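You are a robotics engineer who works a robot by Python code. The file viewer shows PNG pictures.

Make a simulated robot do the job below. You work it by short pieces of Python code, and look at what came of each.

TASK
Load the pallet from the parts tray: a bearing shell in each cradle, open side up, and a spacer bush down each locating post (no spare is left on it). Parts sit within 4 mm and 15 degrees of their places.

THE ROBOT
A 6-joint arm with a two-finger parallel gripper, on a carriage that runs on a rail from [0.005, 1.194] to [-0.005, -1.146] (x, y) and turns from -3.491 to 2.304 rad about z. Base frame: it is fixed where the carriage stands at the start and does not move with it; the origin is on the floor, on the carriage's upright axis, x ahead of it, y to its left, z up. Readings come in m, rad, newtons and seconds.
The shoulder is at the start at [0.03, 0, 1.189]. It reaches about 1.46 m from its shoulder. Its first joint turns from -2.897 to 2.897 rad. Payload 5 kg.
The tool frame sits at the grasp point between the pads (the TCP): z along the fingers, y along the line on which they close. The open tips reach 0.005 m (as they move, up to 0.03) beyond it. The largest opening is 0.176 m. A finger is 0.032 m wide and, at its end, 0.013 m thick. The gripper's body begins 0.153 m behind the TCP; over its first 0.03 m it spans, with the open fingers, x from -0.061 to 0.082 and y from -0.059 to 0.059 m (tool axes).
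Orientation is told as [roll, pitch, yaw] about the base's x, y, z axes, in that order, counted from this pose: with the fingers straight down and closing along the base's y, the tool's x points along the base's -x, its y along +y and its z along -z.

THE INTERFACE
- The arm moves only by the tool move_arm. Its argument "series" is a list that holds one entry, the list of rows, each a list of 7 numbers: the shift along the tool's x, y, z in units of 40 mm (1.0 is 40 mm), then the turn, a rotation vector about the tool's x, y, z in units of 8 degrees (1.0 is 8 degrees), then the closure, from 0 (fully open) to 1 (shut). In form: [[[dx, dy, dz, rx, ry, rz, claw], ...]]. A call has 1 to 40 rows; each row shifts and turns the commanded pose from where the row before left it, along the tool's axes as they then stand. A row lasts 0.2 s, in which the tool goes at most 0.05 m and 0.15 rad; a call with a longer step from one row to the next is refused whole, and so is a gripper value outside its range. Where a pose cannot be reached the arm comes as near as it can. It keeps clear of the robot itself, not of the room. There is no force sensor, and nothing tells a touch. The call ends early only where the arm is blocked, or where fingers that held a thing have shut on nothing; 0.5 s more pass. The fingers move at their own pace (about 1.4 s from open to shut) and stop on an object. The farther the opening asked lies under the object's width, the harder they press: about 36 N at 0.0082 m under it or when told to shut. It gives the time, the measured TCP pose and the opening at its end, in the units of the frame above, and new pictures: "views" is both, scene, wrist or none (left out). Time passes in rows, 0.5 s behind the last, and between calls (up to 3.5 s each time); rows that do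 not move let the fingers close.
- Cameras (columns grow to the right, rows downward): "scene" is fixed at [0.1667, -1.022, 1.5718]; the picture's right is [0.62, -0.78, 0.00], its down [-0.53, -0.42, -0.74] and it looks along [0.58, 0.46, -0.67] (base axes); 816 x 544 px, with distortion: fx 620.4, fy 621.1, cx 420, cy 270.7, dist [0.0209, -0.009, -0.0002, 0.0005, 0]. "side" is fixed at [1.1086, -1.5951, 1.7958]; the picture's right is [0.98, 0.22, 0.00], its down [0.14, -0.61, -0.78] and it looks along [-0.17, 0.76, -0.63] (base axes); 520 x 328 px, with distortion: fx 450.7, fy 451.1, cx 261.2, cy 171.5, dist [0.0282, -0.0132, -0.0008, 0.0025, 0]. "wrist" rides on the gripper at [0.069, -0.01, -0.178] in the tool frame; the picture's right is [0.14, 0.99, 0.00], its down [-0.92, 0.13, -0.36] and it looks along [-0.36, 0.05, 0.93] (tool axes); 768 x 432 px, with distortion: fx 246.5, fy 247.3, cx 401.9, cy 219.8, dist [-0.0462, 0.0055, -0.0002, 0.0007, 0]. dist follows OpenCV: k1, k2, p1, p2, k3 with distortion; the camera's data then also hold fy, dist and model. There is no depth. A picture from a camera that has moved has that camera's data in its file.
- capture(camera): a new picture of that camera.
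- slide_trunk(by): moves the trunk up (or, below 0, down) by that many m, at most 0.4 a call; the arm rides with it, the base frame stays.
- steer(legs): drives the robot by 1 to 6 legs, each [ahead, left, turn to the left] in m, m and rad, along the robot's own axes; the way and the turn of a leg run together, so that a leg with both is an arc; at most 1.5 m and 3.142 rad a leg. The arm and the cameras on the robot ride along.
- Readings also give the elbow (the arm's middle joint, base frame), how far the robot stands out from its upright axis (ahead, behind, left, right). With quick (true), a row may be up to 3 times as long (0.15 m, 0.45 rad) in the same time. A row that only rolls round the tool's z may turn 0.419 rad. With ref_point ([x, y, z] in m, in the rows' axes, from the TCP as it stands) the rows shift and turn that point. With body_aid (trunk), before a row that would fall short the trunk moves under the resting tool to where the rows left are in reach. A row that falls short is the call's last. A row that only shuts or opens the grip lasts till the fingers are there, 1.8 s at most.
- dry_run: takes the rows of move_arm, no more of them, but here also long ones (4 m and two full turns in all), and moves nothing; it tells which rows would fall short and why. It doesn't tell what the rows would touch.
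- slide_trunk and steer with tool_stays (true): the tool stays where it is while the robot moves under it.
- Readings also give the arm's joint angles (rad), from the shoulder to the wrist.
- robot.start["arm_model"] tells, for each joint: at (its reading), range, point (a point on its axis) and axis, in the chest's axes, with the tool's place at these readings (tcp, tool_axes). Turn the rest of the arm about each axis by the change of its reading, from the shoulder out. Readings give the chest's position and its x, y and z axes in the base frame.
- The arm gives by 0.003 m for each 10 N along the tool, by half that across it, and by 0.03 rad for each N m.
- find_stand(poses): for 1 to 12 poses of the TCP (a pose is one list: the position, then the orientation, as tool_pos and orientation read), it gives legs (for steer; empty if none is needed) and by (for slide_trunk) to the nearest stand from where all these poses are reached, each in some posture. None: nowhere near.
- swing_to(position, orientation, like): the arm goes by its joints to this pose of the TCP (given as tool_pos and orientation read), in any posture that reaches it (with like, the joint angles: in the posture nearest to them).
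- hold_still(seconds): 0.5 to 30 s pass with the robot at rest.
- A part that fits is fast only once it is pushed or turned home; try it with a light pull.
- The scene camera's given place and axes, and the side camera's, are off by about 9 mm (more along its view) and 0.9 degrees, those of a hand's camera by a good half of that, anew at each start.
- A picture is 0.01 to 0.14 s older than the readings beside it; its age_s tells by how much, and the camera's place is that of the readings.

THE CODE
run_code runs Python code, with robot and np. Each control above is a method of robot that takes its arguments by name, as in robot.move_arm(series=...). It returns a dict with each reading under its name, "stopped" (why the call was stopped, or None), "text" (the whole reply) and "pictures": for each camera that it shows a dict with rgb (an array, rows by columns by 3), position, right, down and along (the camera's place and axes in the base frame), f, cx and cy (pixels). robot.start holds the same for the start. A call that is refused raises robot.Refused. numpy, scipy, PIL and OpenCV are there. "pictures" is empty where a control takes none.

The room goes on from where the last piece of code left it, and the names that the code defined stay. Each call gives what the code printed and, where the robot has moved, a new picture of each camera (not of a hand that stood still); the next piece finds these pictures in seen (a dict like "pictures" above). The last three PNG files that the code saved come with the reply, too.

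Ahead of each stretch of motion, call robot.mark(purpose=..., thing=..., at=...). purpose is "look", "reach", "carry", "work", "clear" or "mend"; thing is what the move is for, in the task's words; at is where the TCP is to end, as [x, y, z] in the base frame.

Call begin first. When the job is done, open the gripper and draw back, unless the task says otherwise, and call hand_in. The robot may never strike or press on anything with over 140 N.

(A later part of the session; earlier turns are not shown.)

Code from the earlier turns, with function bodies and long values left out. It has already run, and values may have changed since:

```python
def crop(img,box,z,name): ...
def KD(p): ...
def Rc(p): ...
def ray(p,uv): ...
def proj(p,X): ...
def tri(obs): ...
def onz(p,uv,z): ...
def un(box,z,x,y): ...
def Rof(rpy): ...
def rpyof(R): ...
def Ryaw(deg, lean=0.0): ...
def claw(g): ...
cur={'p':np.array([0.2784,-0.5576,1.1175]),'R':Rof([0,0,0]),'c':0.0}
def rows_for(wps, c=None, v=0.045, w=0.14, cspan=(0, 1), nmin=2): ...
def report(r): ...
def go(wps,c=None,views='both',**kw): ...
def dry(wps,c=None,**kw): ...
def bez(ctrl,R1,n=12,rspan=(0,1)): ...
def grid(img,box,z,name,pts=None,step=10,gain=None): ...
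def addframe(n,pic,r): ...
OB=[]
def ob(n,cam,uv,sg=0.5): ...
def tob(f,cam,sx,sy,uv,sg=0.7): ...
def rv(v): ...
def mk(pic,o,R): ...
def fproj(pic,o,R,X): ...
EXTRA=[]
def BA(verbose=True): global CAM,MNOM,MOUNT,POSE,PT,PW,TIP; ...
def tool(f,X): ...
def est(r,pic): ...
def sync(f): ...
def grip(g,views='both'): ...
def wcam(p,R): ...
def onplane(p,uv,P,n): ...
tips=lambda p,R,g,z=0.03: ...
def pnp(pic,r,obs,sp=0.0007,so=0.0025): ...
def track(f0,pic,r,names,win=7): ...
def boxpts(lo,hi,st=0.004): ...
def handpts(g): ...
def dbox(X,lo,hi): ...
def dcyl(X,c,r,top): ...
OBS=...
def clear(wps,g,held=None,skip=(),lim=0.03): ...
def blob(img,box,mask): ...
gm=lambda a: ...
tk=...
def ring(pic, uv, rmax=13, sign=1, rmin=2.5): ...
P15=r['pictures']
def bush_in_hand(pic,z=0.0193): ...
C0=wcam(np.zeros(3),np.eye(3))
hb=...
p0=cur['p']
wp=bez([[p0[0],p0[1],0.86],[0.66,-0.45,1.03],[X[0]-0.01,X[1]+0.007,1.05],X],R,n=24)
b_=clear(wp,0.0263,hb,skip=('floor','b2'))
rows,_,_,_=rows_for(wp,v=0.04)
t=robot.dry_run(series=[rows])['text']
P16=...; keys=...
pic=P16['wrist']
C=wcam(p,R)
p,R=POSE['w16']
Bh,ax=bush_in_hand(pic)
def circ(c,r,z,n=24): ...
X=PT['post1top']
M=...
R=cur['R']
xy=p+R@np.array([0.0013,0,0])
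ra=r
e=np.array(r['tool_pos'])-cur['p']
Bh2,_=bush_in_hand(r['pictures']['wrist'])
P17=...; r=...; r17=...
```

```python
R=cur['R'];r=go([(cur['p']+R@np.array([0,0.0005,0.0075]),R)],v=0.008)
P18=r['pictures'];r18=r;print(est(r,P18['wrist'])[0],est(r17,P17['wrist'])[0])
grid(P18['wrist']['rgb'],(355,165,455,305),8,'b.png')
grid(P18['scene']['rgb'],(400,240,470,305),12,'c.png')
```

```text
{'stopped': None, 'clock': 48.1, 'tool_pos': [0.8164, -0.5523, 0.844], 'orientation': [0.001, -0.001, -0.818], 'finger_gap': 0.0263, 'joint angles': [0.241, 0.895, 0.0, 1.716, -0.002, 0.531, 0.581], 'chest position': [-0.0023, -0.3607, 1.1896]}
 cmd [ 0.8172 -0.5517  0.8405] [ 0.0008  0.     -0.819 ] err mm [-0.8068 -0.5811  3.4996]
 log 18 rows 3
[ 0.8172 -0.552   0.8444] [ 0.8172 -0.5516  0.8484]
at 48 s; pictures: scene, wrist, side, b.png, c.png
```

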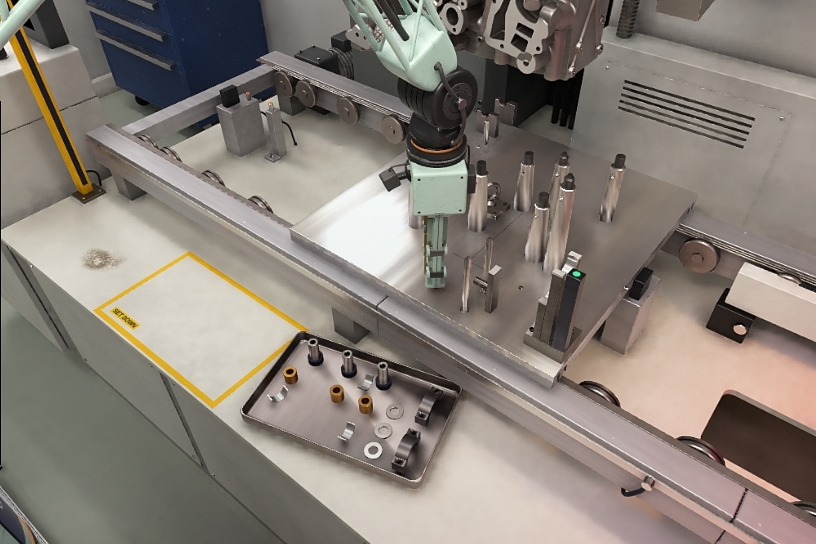

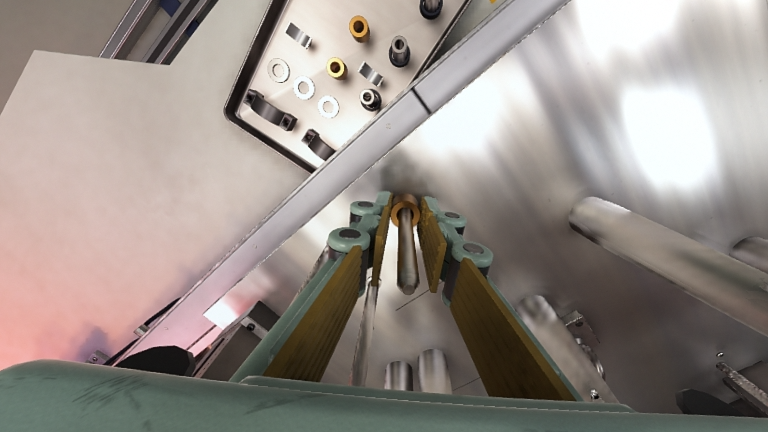

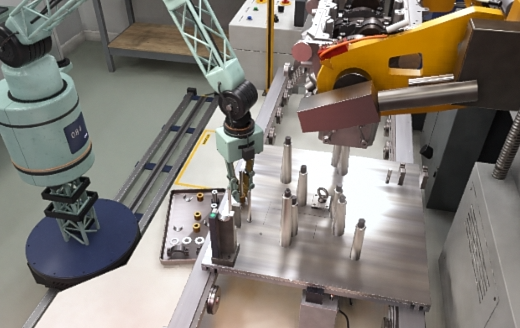

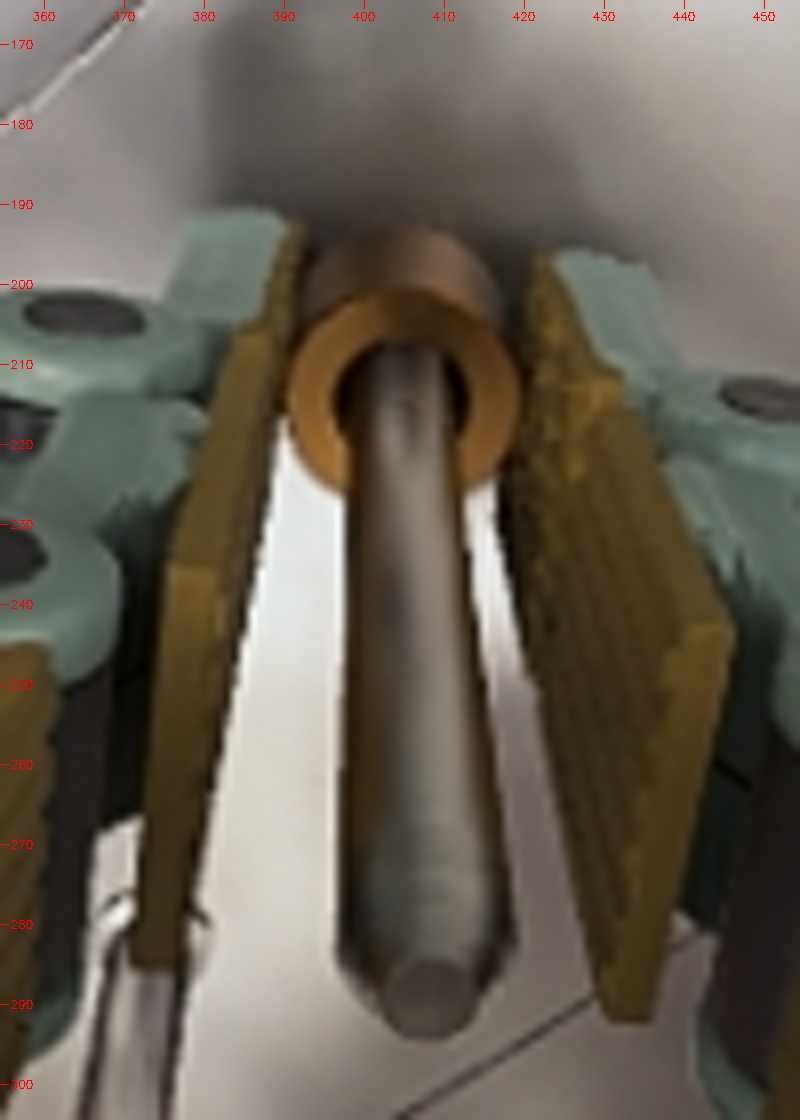

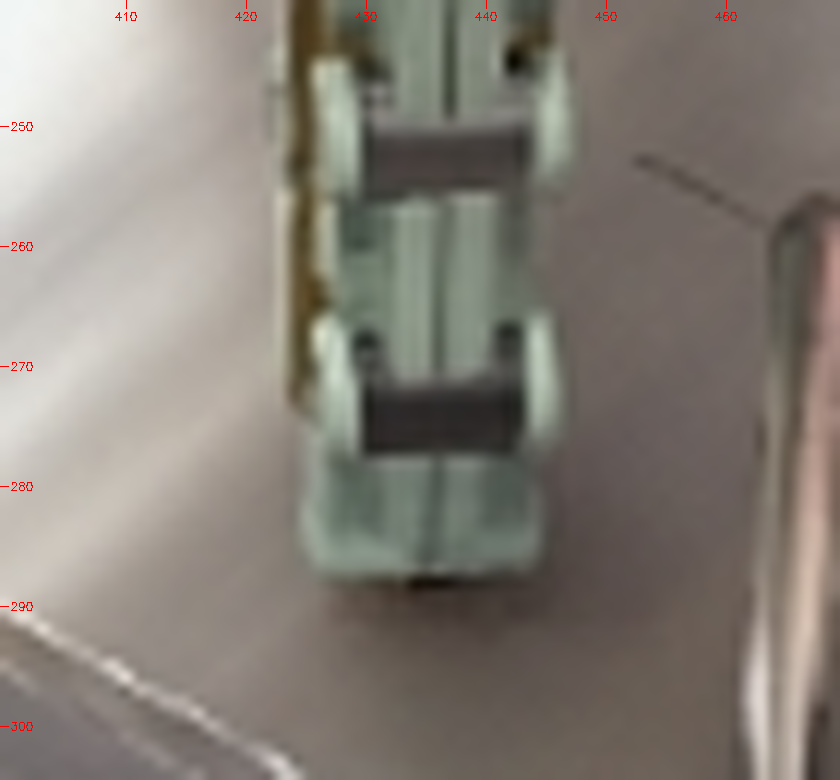

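```python
def release(g=0.036,up=0.002):
    c=claw(g);robot.mark(purpose='clear',thing='spacer bush',at=[float(x) for x in cur['p']+[0,0,up]])
    r=robot.move_arm(series=[[[0,0,-up/0.04,0,0,0,c]]],views='both')
    cur['p']=cur['p']-cur['R'][:,2]*up;cur['c']=c;report(r);return r
r=release()
grid(r['pictures']['wrist']['rgb'],(355,165,455,305),7,'b.png')
del OBS['b2'];OBS['bp1']=lambda X:dcyl(X,PT['post1top'],.0135,.826)
p0=cur['p'];R=cur['R'];B=PT['b3'];Rg=Ryaw(-15)
wp=bez([p0+R[:,0]*0.07+[0,0,0.035],p0+R[:,0]*0.12+[0,0,0.05],[B[0],B[1],0.90],[B[0],B[1],0.78],[B[0],B[1],0.672]],Rg,n=24,rspan=(0.15,0.6))
b_=clear(wp,0.036,None,skip=('floor',))
rows,_,_,_=rows_for(wp,v=0.04);t=robot.dry_run(series=[rows])['text'];print(t)
def over_bush(r,n,fr):
    pic=r['pictures']['wrist'];addframe(fr,pic,r);p,R=est(r,pic);print(p,rpyof(R))
    C=wcam(p,R);c_,ax=ring(pic,proj(C,PT[n])[0],11);Bt=(onz(C,c_,0.6256)-p)@R;print('bush in tool',Bt,ax)
    grid(pic['rgb'],(315,135,495,285),7,'a.png',pts=np.r_[proj(C,[PT[k] for k in tk]),[c_]])
    return p,R,Bt
if r['finger_gap']>0.033 and 'every row' in t and min(v[0] for k,v in b_.items())>0.003:
    robot.mark(purpose='reach',thing='spacer bush',at=[float(B[0]),float(B[1]),0.645])
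    r=go(wp,v=0.04);r19=r
    p,R,Bt=over_bush(r,'b3','w19')
    X=PT['post1top']
    grid(r['pictures']['scene']['rgb'],(412,260,456,300),20,'c.png',pts=proj(CAM['S'],np.r_[circ(X,.0131,.7982),circ(X,.0131,.7982+.024)]))
```

```text
{'stopped': None, 'clock': 48.9, 'tool_pos': [0.8174, -0.5522, 0.8405], 'orientation': [0.001, 0.0, -0.818], 'finger_gap': 0.0362, 'joint angles': [0.241, 0.899, 0.0, 1.717, -0.002, 0.525, 0.581], 'chest position': [-0.0018, -0.3608, 1.1893]}
 cmd [ 0.8172 -0.5517  0.8425] [ 0.0008  0.     -0.819 ] err mm [ 0.1944 -0.48   -2.0004]
clear {'pallet': (0.014, 0), 'rail': (0.029, 0), 'post1': (0.0125, 0), 'bp1': (0.0042, 0), 't2': (0.0252, 23), 'b3': (0.0139, 23), 'b4': (0.0181, 23), 's5': (0.0269, 23)}
every row is in reach
{'stopped': None, 'clock': 51.6, 'tool_pos': [0.6229, -0.4721, 0.6711], 'orientation': [-0.003, 0.003, -0.267], 'finger_gap': 0.0362, 'joint angles': [0.188, 1.045, 0.0, 2.143, 0.026, -0.044, 0.054], 'chest position': [-0.002, -0.3609, 1.1894]}
 cmd [ 0.6243 -0.4724  0.672 ] [ 0.      0.     -0.2618] err mm [-1.3821  0.3303 -0.9   ]
 log 19 rows 11
[ 0.6239 -0.4721  0.6711] [-0.0019  0.0037 -0.2669]
bush in tool [-0.0001  0.0006  0.0455] (14.676095962524414, 15.166465759277344)
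at 52 s; pictures: scene, wrist, side, b.png, a.png, c.png
```

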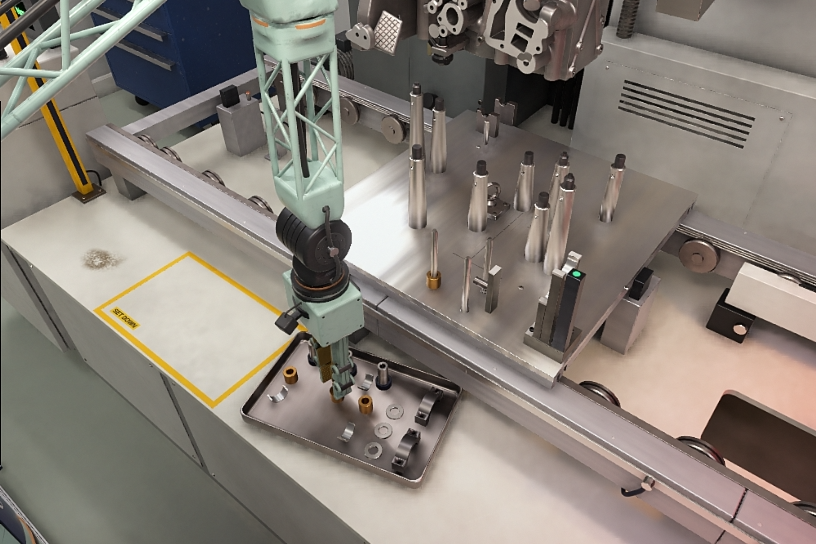

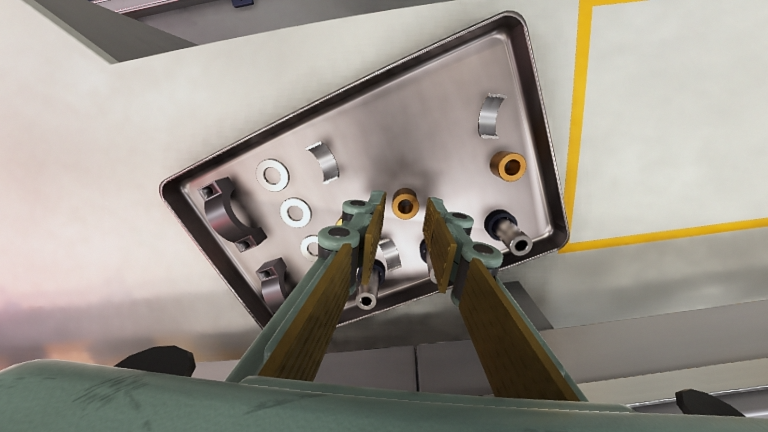

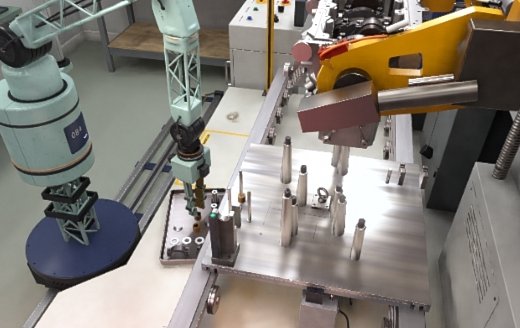

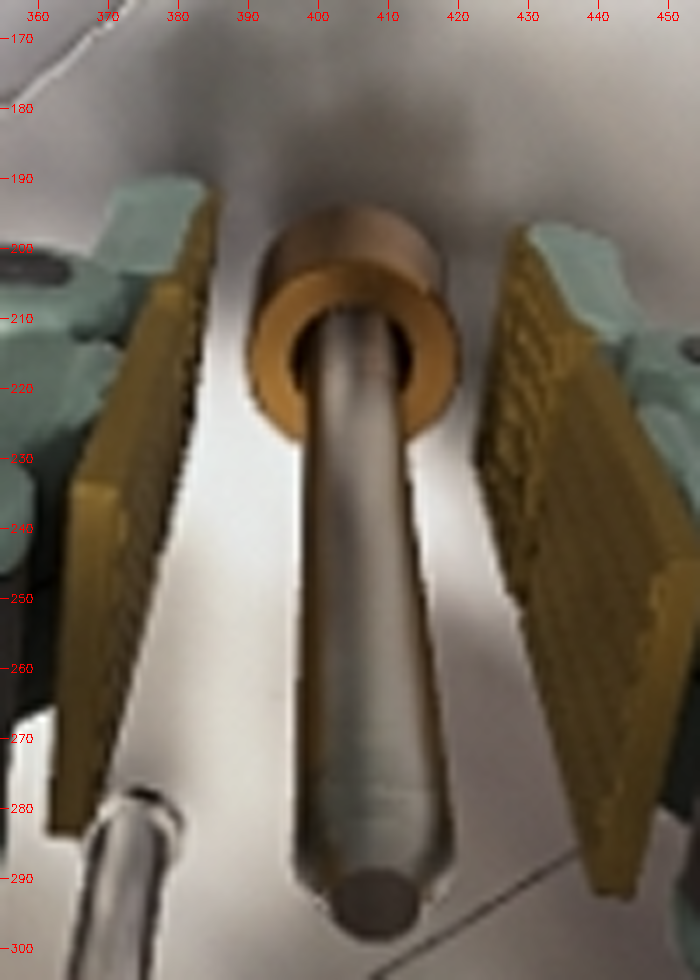

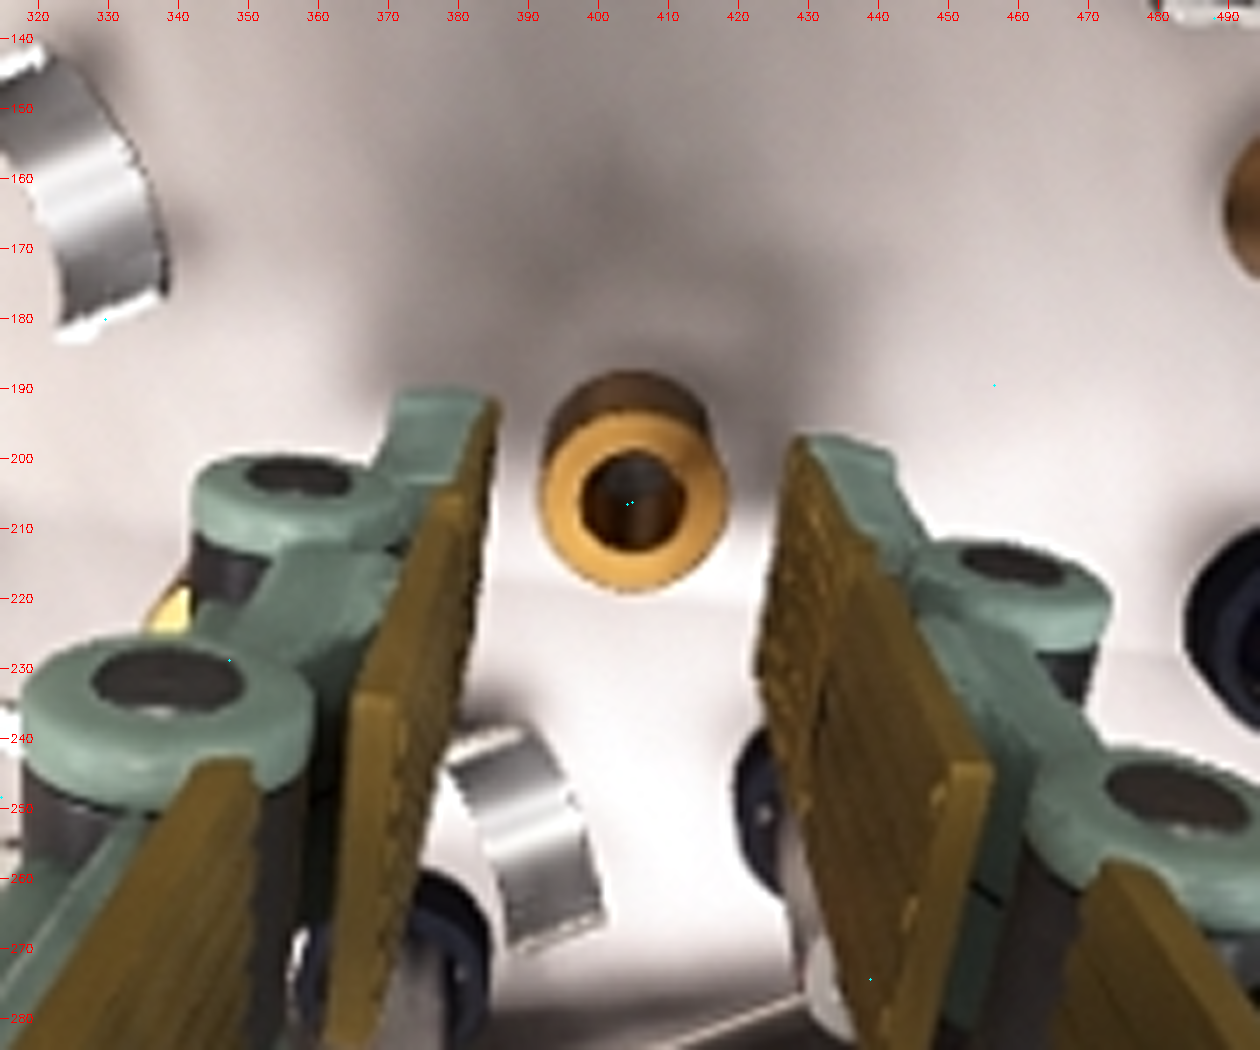

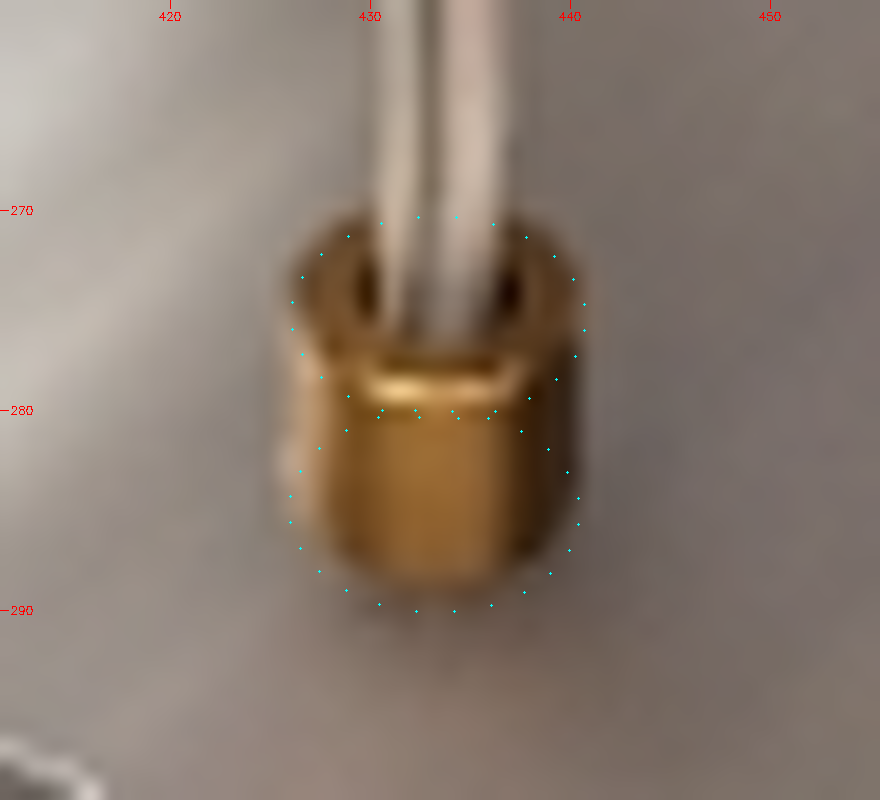

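```python
def pick_and_carry(p,R,Bt,n,post,yaw,fr):
    cur['p']=p.copy()
    r=go([(p+R@(Bt-[0,0,0.0193]),cur['R'])],v=0.018)
    r=grip(0.019)
    grid(r['pictures']['wrist']['rgb'],(350,170,470,260),7,'b.png')
    Bh,ax=bush_in_hand(r['pictures']['wrist']);print('in hand',Bh,ax,'grip z',est(r,r['pictures']['wrist'])[0])
    if not 0.024<r['finger_gap']<0.028: return r
    p0=cur['p'];R=Ryaw(yaw);T=PT[post+'top'];X=np.array([T[0],T[1],T[2]+0.060])-R@np.array([Bh[0],Bh[1],0])
    u=(X-p0)[:2];u=u/np.linalg.norm(u)
    wp=bez([[p0[0],p0[1],0.86],[p0[0]+0.05*u[0],p0[1]+0.05*u[1],1.03],[X[0]-0.012*u[0],X[1]-0.012*u[1],1.04],X],R,n=24,rspan=(0.3,0.8))
    b_=clear(wp,0.0263,hb,skip=('floor',n))
    rows,_,_,_=rows_for(wp,v=0.04);t=robot.dry_run(series=[rows])['text'];print(t)
    if 'every row' in t and min(v[0] for k,v in b_.items())>0.008:
        robot.mark(purpose='carry',thing='spacer bush',at=[float(X[0]),float(X[1]),0.844])
        r=go(wp,v=0.04);del OBS[n]
        pic=r['pictures']['wrist'];addframe(fr,pic,r)
        p,R=est(r,pic);print(p,rpyof(R),'post top in tool',(T-p)@R)
        M=np.r_[circ(T,0.0076,0.80),circ(T,0.0056,0.85),circ(T,0.0056,0.89),p+circ(Bh,0.0131,0.0433)@R.T]
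        grid(pic['rgb'],(355,145,455,245),11,'a.png',pts=proj(wcam(p,R),np.r_[M,[PT[k] for k in keys]]))
        u0=proj(CAM['S'],T)[0].astype(int)
        grid(r['pictures']['scene']['rgb'],(u0[0]-35,u0[1]-40,u0[0]+35,u0[1]+60),11,'c.png',pts=proj(CAM['S'],M))
    return r
r20=pick_and_carry(p,R,Bt,'b3','post2',-15,'w20')
```

```text
{'stopped': None, 'clock': 52.5, 'tool_pos': [0.6246, -0.471, 0.6443], 'orientation': [-0.003, 0.003, -0.267], 'finger_gap': 0.0362, 'joint angles': [0.187, 1.089, 0.0, 2.124, 0.024, -0.068, 0.058], 'chest position': [-0.0018, -0.3608, 1.1894]}
 cmd [ 0.6241 -0.4716  0.6449] [ 0.      0.     -0.2618] err mm [ 0.5421  0.5885 -0.5998]
 log 20 rows 3
{'stopped': None, 'clock': 53.4, 'tool_pos': [0.6245, -0.471, 0.6446], 'orientation': [-0.002, 0.0, -0.259], 'finger_gap': 0.0259, 'joint angles': [0.187, 1.089, 0.0, 2.124, 0.021, -0.07, 0.052], 'chest position': [-0.0018, -0.3608, 1.1894]}
 cmd [ 0.6241 -0.4716  0.6449] [ 0.      0.     -0.2618] err mm [ 0.4421  0.5885 -0.2998]
in hand [0.0006 0.     0.0193] (16.17024803161621, 17.34598731994629) grip z [ 0.6251 -0.4715  0.6449]
clear {'t2': (0.0205, 0), 'b4': (0.0176, 0), 's5': (0.0183, 0), 'post2': (0.01, 23)}
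every row is in reach
{'stopped': None, 'clock': 56.9, 'tool_pos': [0.8027, -0.6299, 0.9758], 'orientation': [-0.002, 0.0, -0.259], 'finger_gap': 0.0259, 'joint angles': [0.337, 0.75, 0.0, 1.67, -0.002, 0.723, -0.075], 'chest position': [-0.002, -0.3607, 1.1894]}
 cmd [ 0.8023 -0.6299  0.9772] [ 0.      0.     -0.2618] err mm [ 0.4021  0.0161 -1.3673]
 log 22 rows 15
[ 0.8027 -0.6292  0.9765] [-0.0022  0.0005 -0.259 ] post top in tool [ 0.0008 -0.0006  0.0594]
at 57 s; pictures: scene, wrist, side, b.png, a.png, c.png
```

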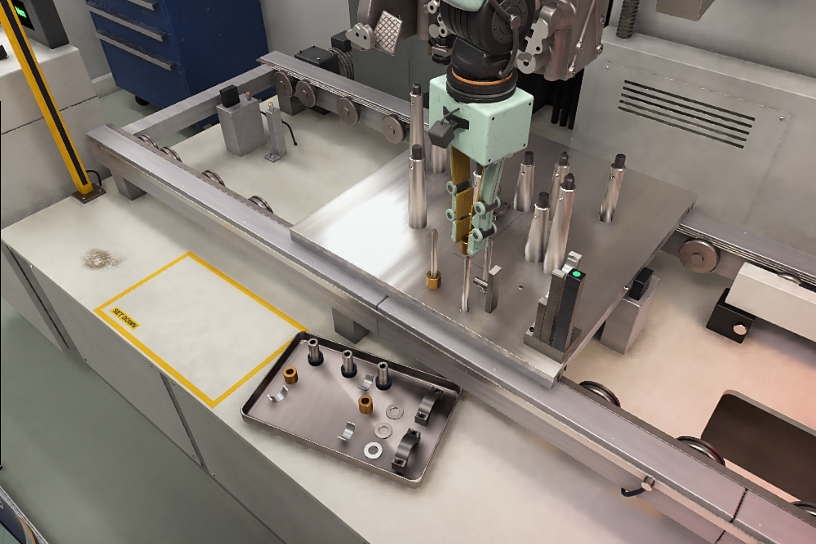

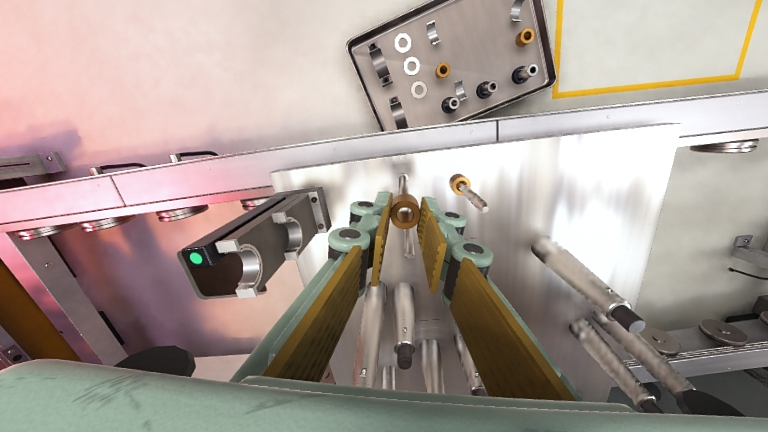

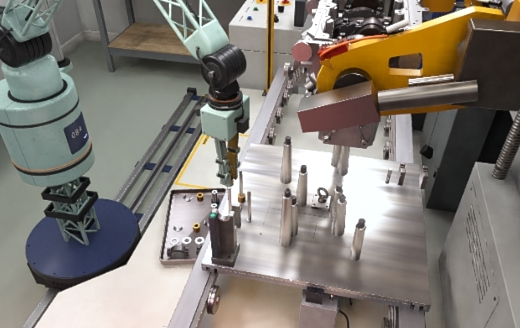

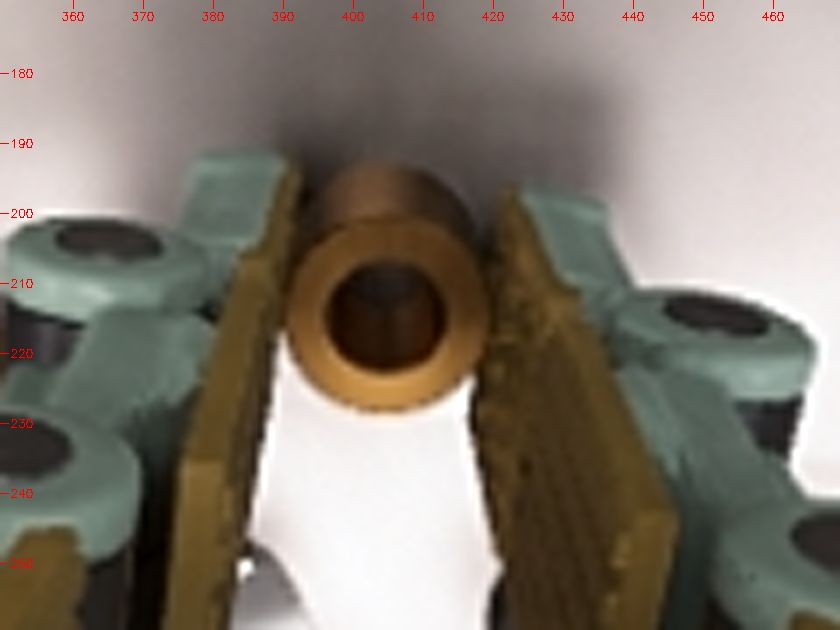

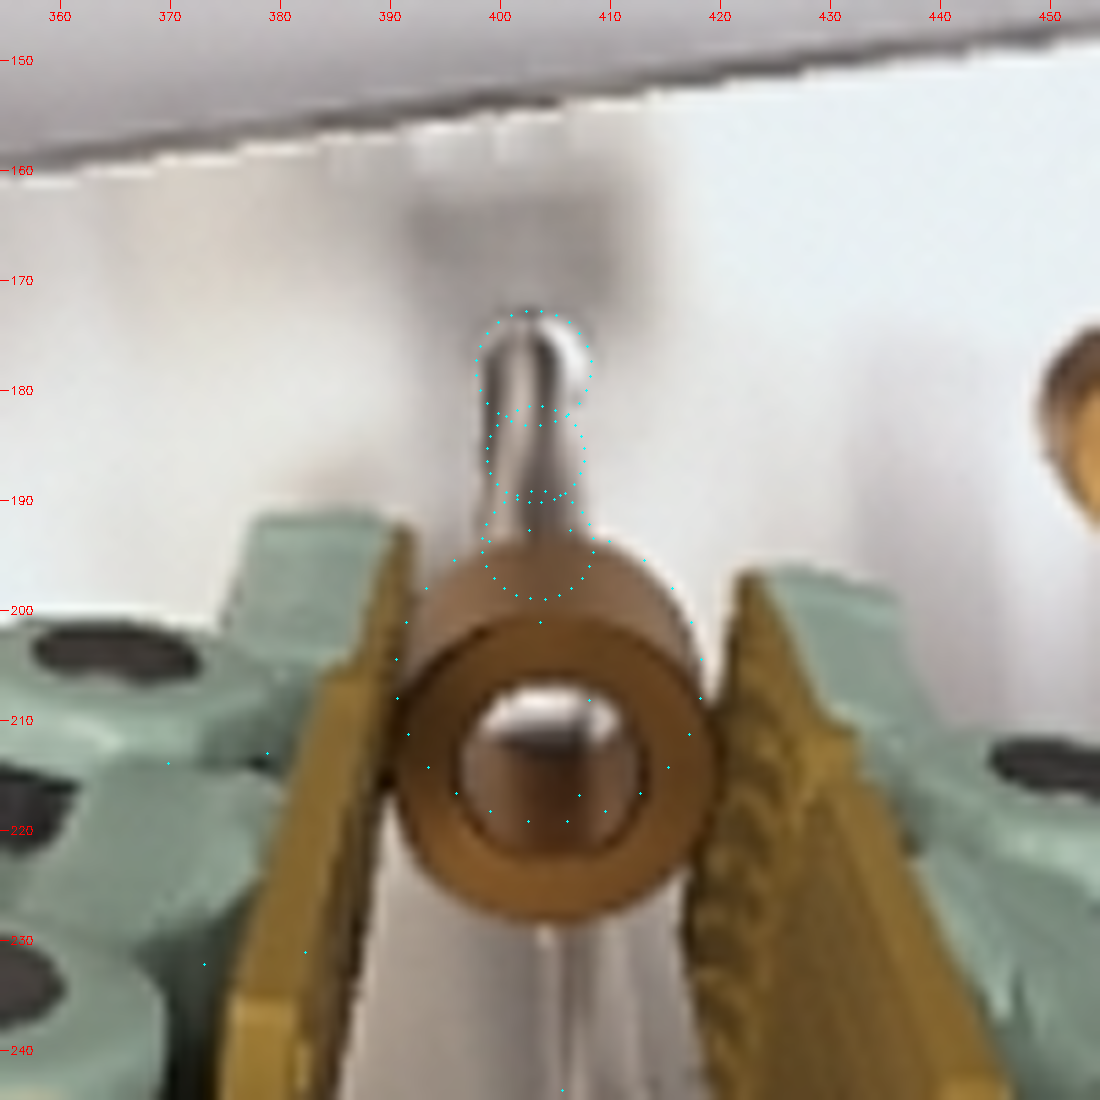

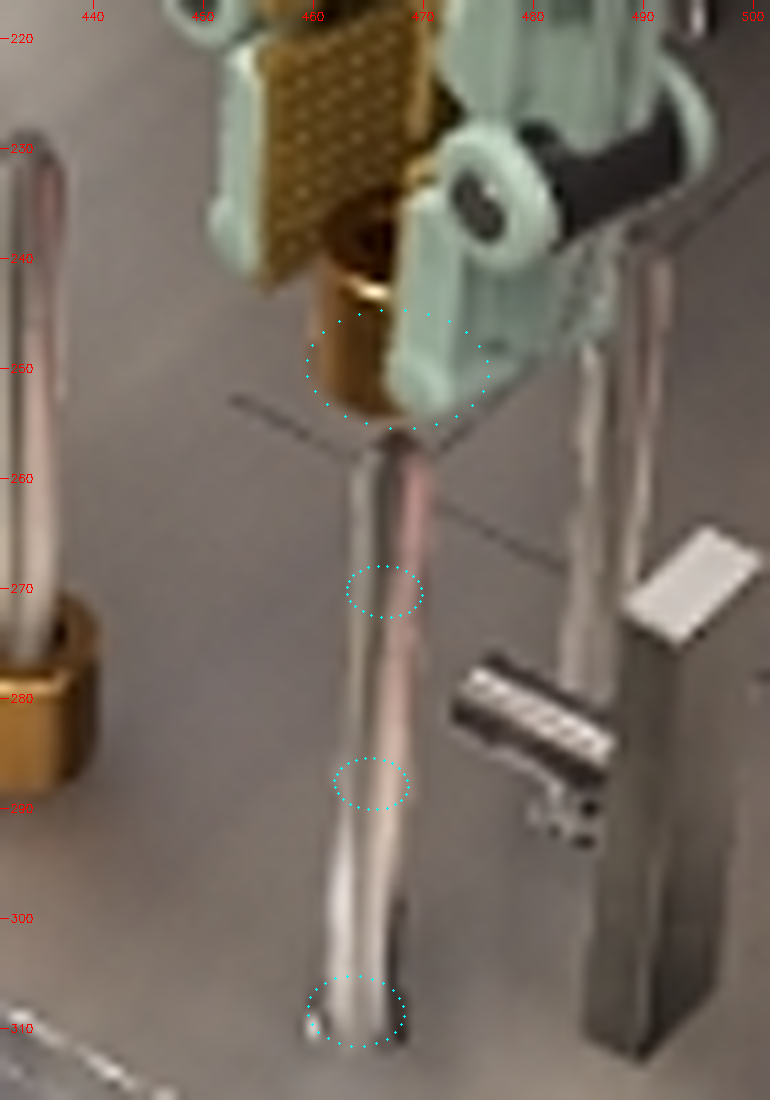

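```python
print('post1 at threading',onz(C0,un((355,145),9,447,603),0.0283))
def thread(r,off,post):
    p,R_=est(r,r['pictures']['wrist']);cur['p']=p.copy();R=cur['R'];T=PT[post+'top']
    xy=p+R@np.array([off[0],off[1],0])
    clear([([xy[0],xy[1],0.842],R)],0.034,None,skip=(post,))
    r=go(bez([[xy[0],xy[1],p[2]-0.008],[xy[0],xy[1],p[2]-0.012],[xy[0],xy[1],T[2]+0.028]],R,n=8),v=0.014)
    e=np.array(r['tool_pos'])-cur['p']
    grid(r['pictures']['wrist']['rgb'],(355,145,455,245),9,'a.png')
    if e[2]<0.003 and not r['stopped']:
        r=go([([xy[0],xy[1],0.8435],R)],v=0.02)
        grid(r['pictures']['wrist']['rgb'],(335,165,475,305),7,'b.png')
        u0=proj(CAM['S'],[T[0],T[1],0.81])[0].astype(int)
        grid(r['pictures']['scene']['rgb'],(u0[0]-40,u0[1]-55,u0[0]+40,u0[1]+25),11,'c.png')
    return r
r21=thread(r20,(0.0004,-0.0008),'post2')
```

```text
post1 at threading [ 0.0005 -0.0003  0.0283]
clear {'k': (0.0077, 0), 'post1': (0.0232, 0), 'peg': (0.0084, 0), 'pallet': (0.01, 0), 'rail': (0.025, 0), 'bp1': (0.0289, 0)}
{'stopped': None, 'clock': 58.0, 'tool_pos': [0.8021, -0.6298, 0.9459], 'orientation': [-0.002, 0.0, -0.259], 'finger_gap': 0.0259, 'joint angles': [0.337, 0.784, 0.0, 1.682, -0.003, 0.679, -0.075], 'chest position': [-0.0018, -0.3608, 1.1894]}
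 cmd [ 0.8021 -0.6299  0.9452] [ 0.      0.     -0.2618] err mm [0.0433 0.1019 0.7327]
 log 23 rows 4
{'stopped': None, 'clock': 59.8, 'tool_pos': [0.8018, -0.6318, 0.8432], 'orientation': [-0.002, 0.0, -0.259], 'finger_gap': 0.0259, 'joint angles': [0.339, 0.904, 0.0, 1.693, -0.003, 0.548, -0.075], 'chest position': [-0.0017, -0.3608, 1.1894]}
 cmd [ 0.8021 -0.6299  0.8435] [ 0.      0.     -0.2618] err mm [-0.2567 -1.8981 -0.3   ]
 log 24 rows 7
at 60 s; pictures: scene, wrist, side, a.png, b.png, c.png
```

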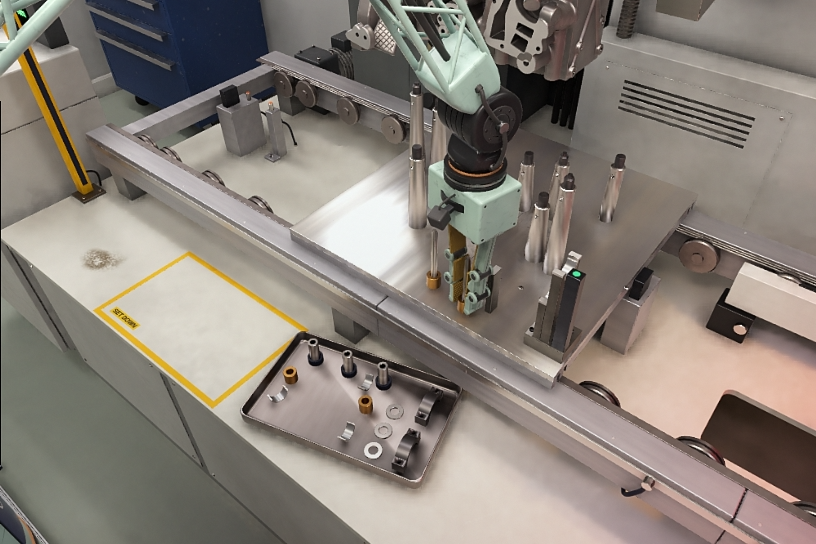

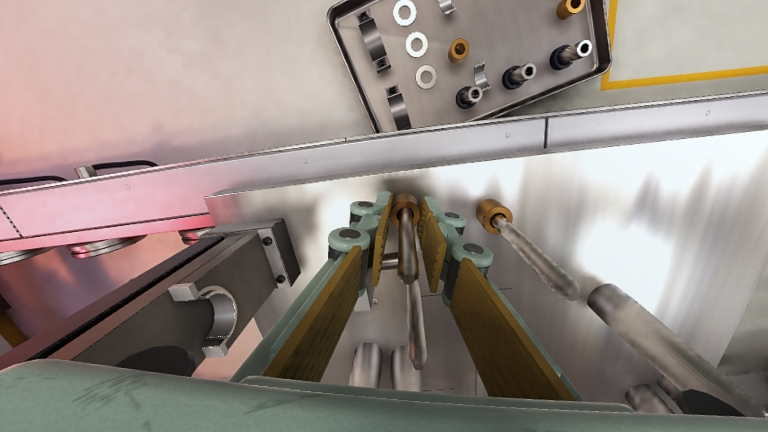

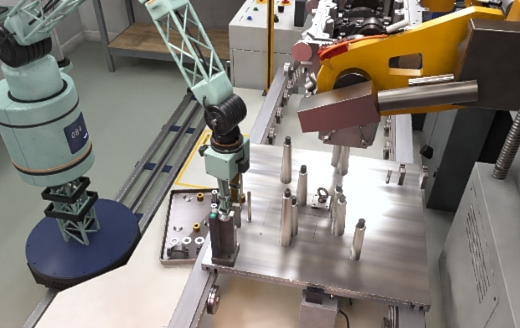

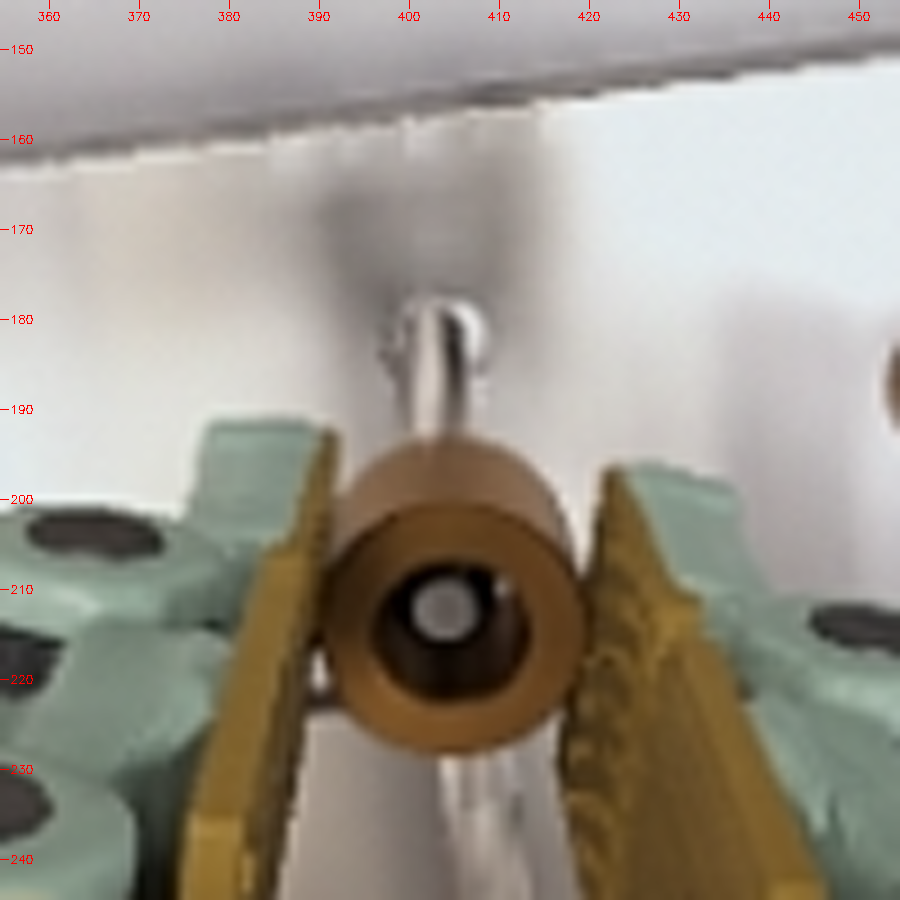

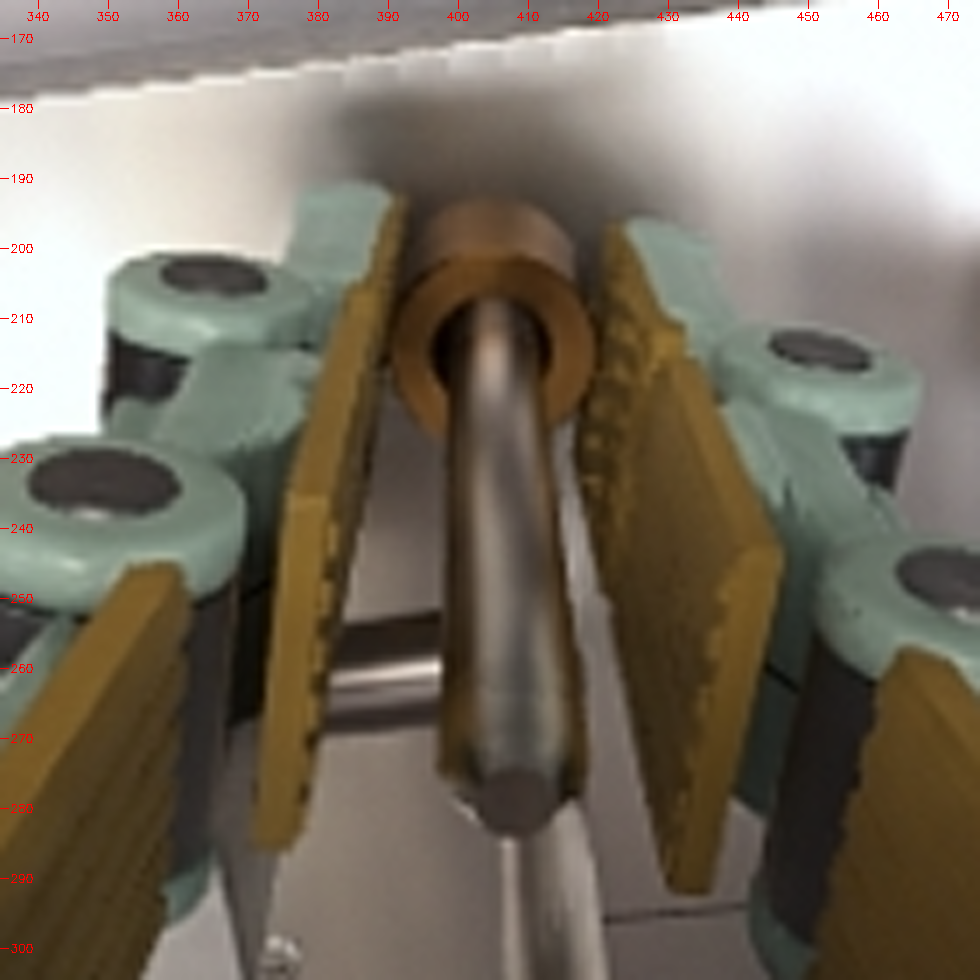

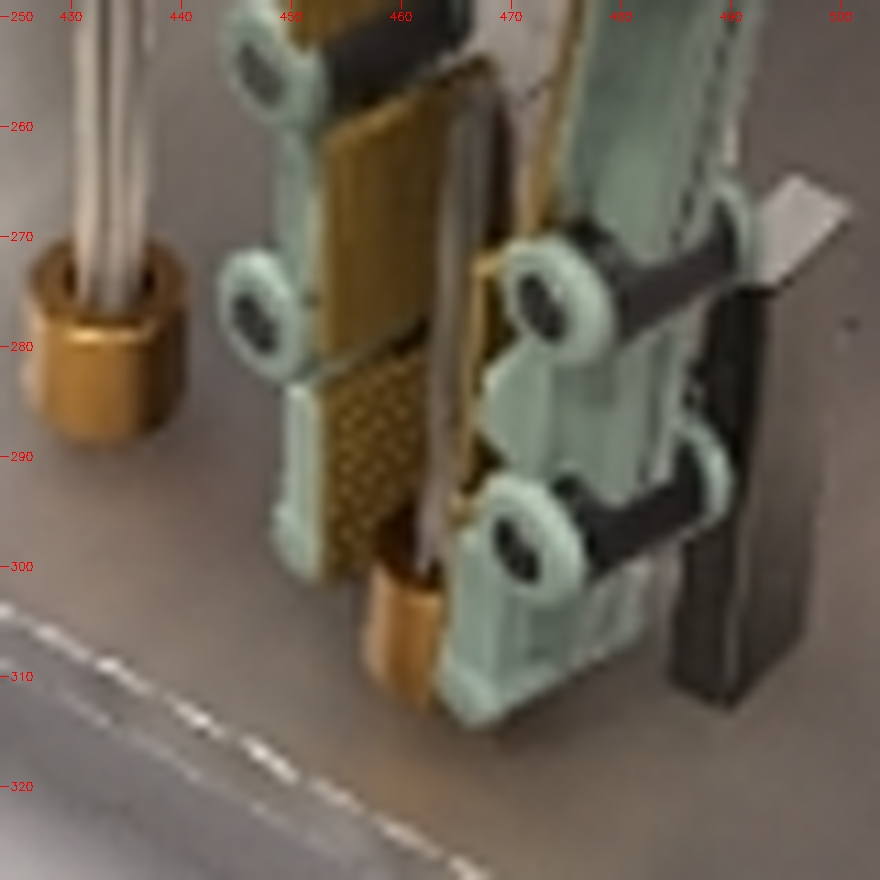

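```python
r=release(0.034,0.0)
grid(r['pictures']['wrist']['rgb'],(335,165,475,305),7,'b.png')
OBS['bp2']=lambda X:dcyl(X,PT['post2top'],.0135,.826)
p0=cur['p'];R=cur['R'];B=PT['b4'];Rg=Ryaw(11)
wp=bez([p0+R[:,0]*0.07+[0,0,0.03],p0+R[:,0]*0.12+[0,0,0.04],[B[0],B[1],0.89],[B[0],B[1],0.78],[B[0],B[1],0.672]],Rg,n=24,rspan=(0.18,0.6))
b_=clear(wp,0.034,None,skip=('floor',))
keep=dict(cur);cur['p']=np.array([B[0],B[1],0.672]);cur['R']=Rg;clear([([B[0],B[1],0.643],Rg)],0.037,None,skip=('floor','b4'),lim=0.06);cur.update(keep)
rows,_,_,_=rows_for(wp,v=0.04);t=robot.dry_run(series=[rows])['text'];print(t)
if r['finger_gap']>0.032 and 'every row' in t and min(v[0] for k,v in b_.items())>0.0025:
    robot.mark(purpose='reach',thing='spacer bush',at=[float(B[0]),float(B[1]),0.645])
    r=go(wp,claw(0.0375),v=0.04,cspan=(0.3,0.35));r22=r
    p,R,Bt=over_bush(r,'b4','w22')
    X=PT['post2top']
    grid(r['pictures']['scene']['rgb'],(415,260,485,325),14,'c.png',pts=proj(CAM['S'],np.r_[circ(X,.0131,.7982),circ(X,.0131,.7982+.024)]))
```

```text
{'stopped': None, 'clock': 60.6, 'tool_pos': [0.8018, -0.6318, 0.8432], 'orientation': [-0.002, 0.0, -0.259], 'finger_gap': 0.034, 'joint angles': [0.339, 0.904, 0.0, 1.693, -0.003, 0.546, -0.075], 'chest position': [-0.0018, -0.3608, 1.1894]}
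 cmd [ 0.8021 -0.6299  0.8435] [ 0.      0.     -0.2618] err mm [-0.2567 -1.8981 -0.3   ]
clear {'k': (0.0149, 0), 'peg': (0.0138, 0), 'pallet': (0.0145, 0), 'rail': (0.0295, 0), 'post1': (0.0231, 0), 'post2': (0.0118, 0), 'bp2': (0.0035, 0), 'b4': (0.0136, 23), 's5': (0.02, 23)}
clear {'pallet': (0.045, 0), 'rail': (0.0228, 0), 't2': (0.038, 0), 't3': (0.0342, 0), 's4': (0.0286, 0), 's5': (0.0011, 0)}
every row is in reach
{'stopped': None, 'clock': 63.3, 'tool_pos': [0.6396, -0.5323, 0.6725], 'orientation': [0.002, 0.001, 0.191], 'finger_gap': 0.0373, 'joint angles': [0.278, 1.047, 0.0, 2.084, 0.056, 0.014, -0.52], 'chest position': [-0.0019, -0.3608, 1.1895]}
 cmd [ 0.6394 -0.531   0.672 ] [0.    0.    0.192] err mm [ 0.2135 -1.3354  0.5   ]
 log 25 rows 11
[ 0.6395 -0.5319  0.6726] [0.0012 0.0016 0.191 ]
bush in tool [-0.0001  0.0008  0.047 ] (14.562027931213379, 15.09065055847168)
at 63 s; pictures: scene, wrist, side, b.png, a.png, c.png
```

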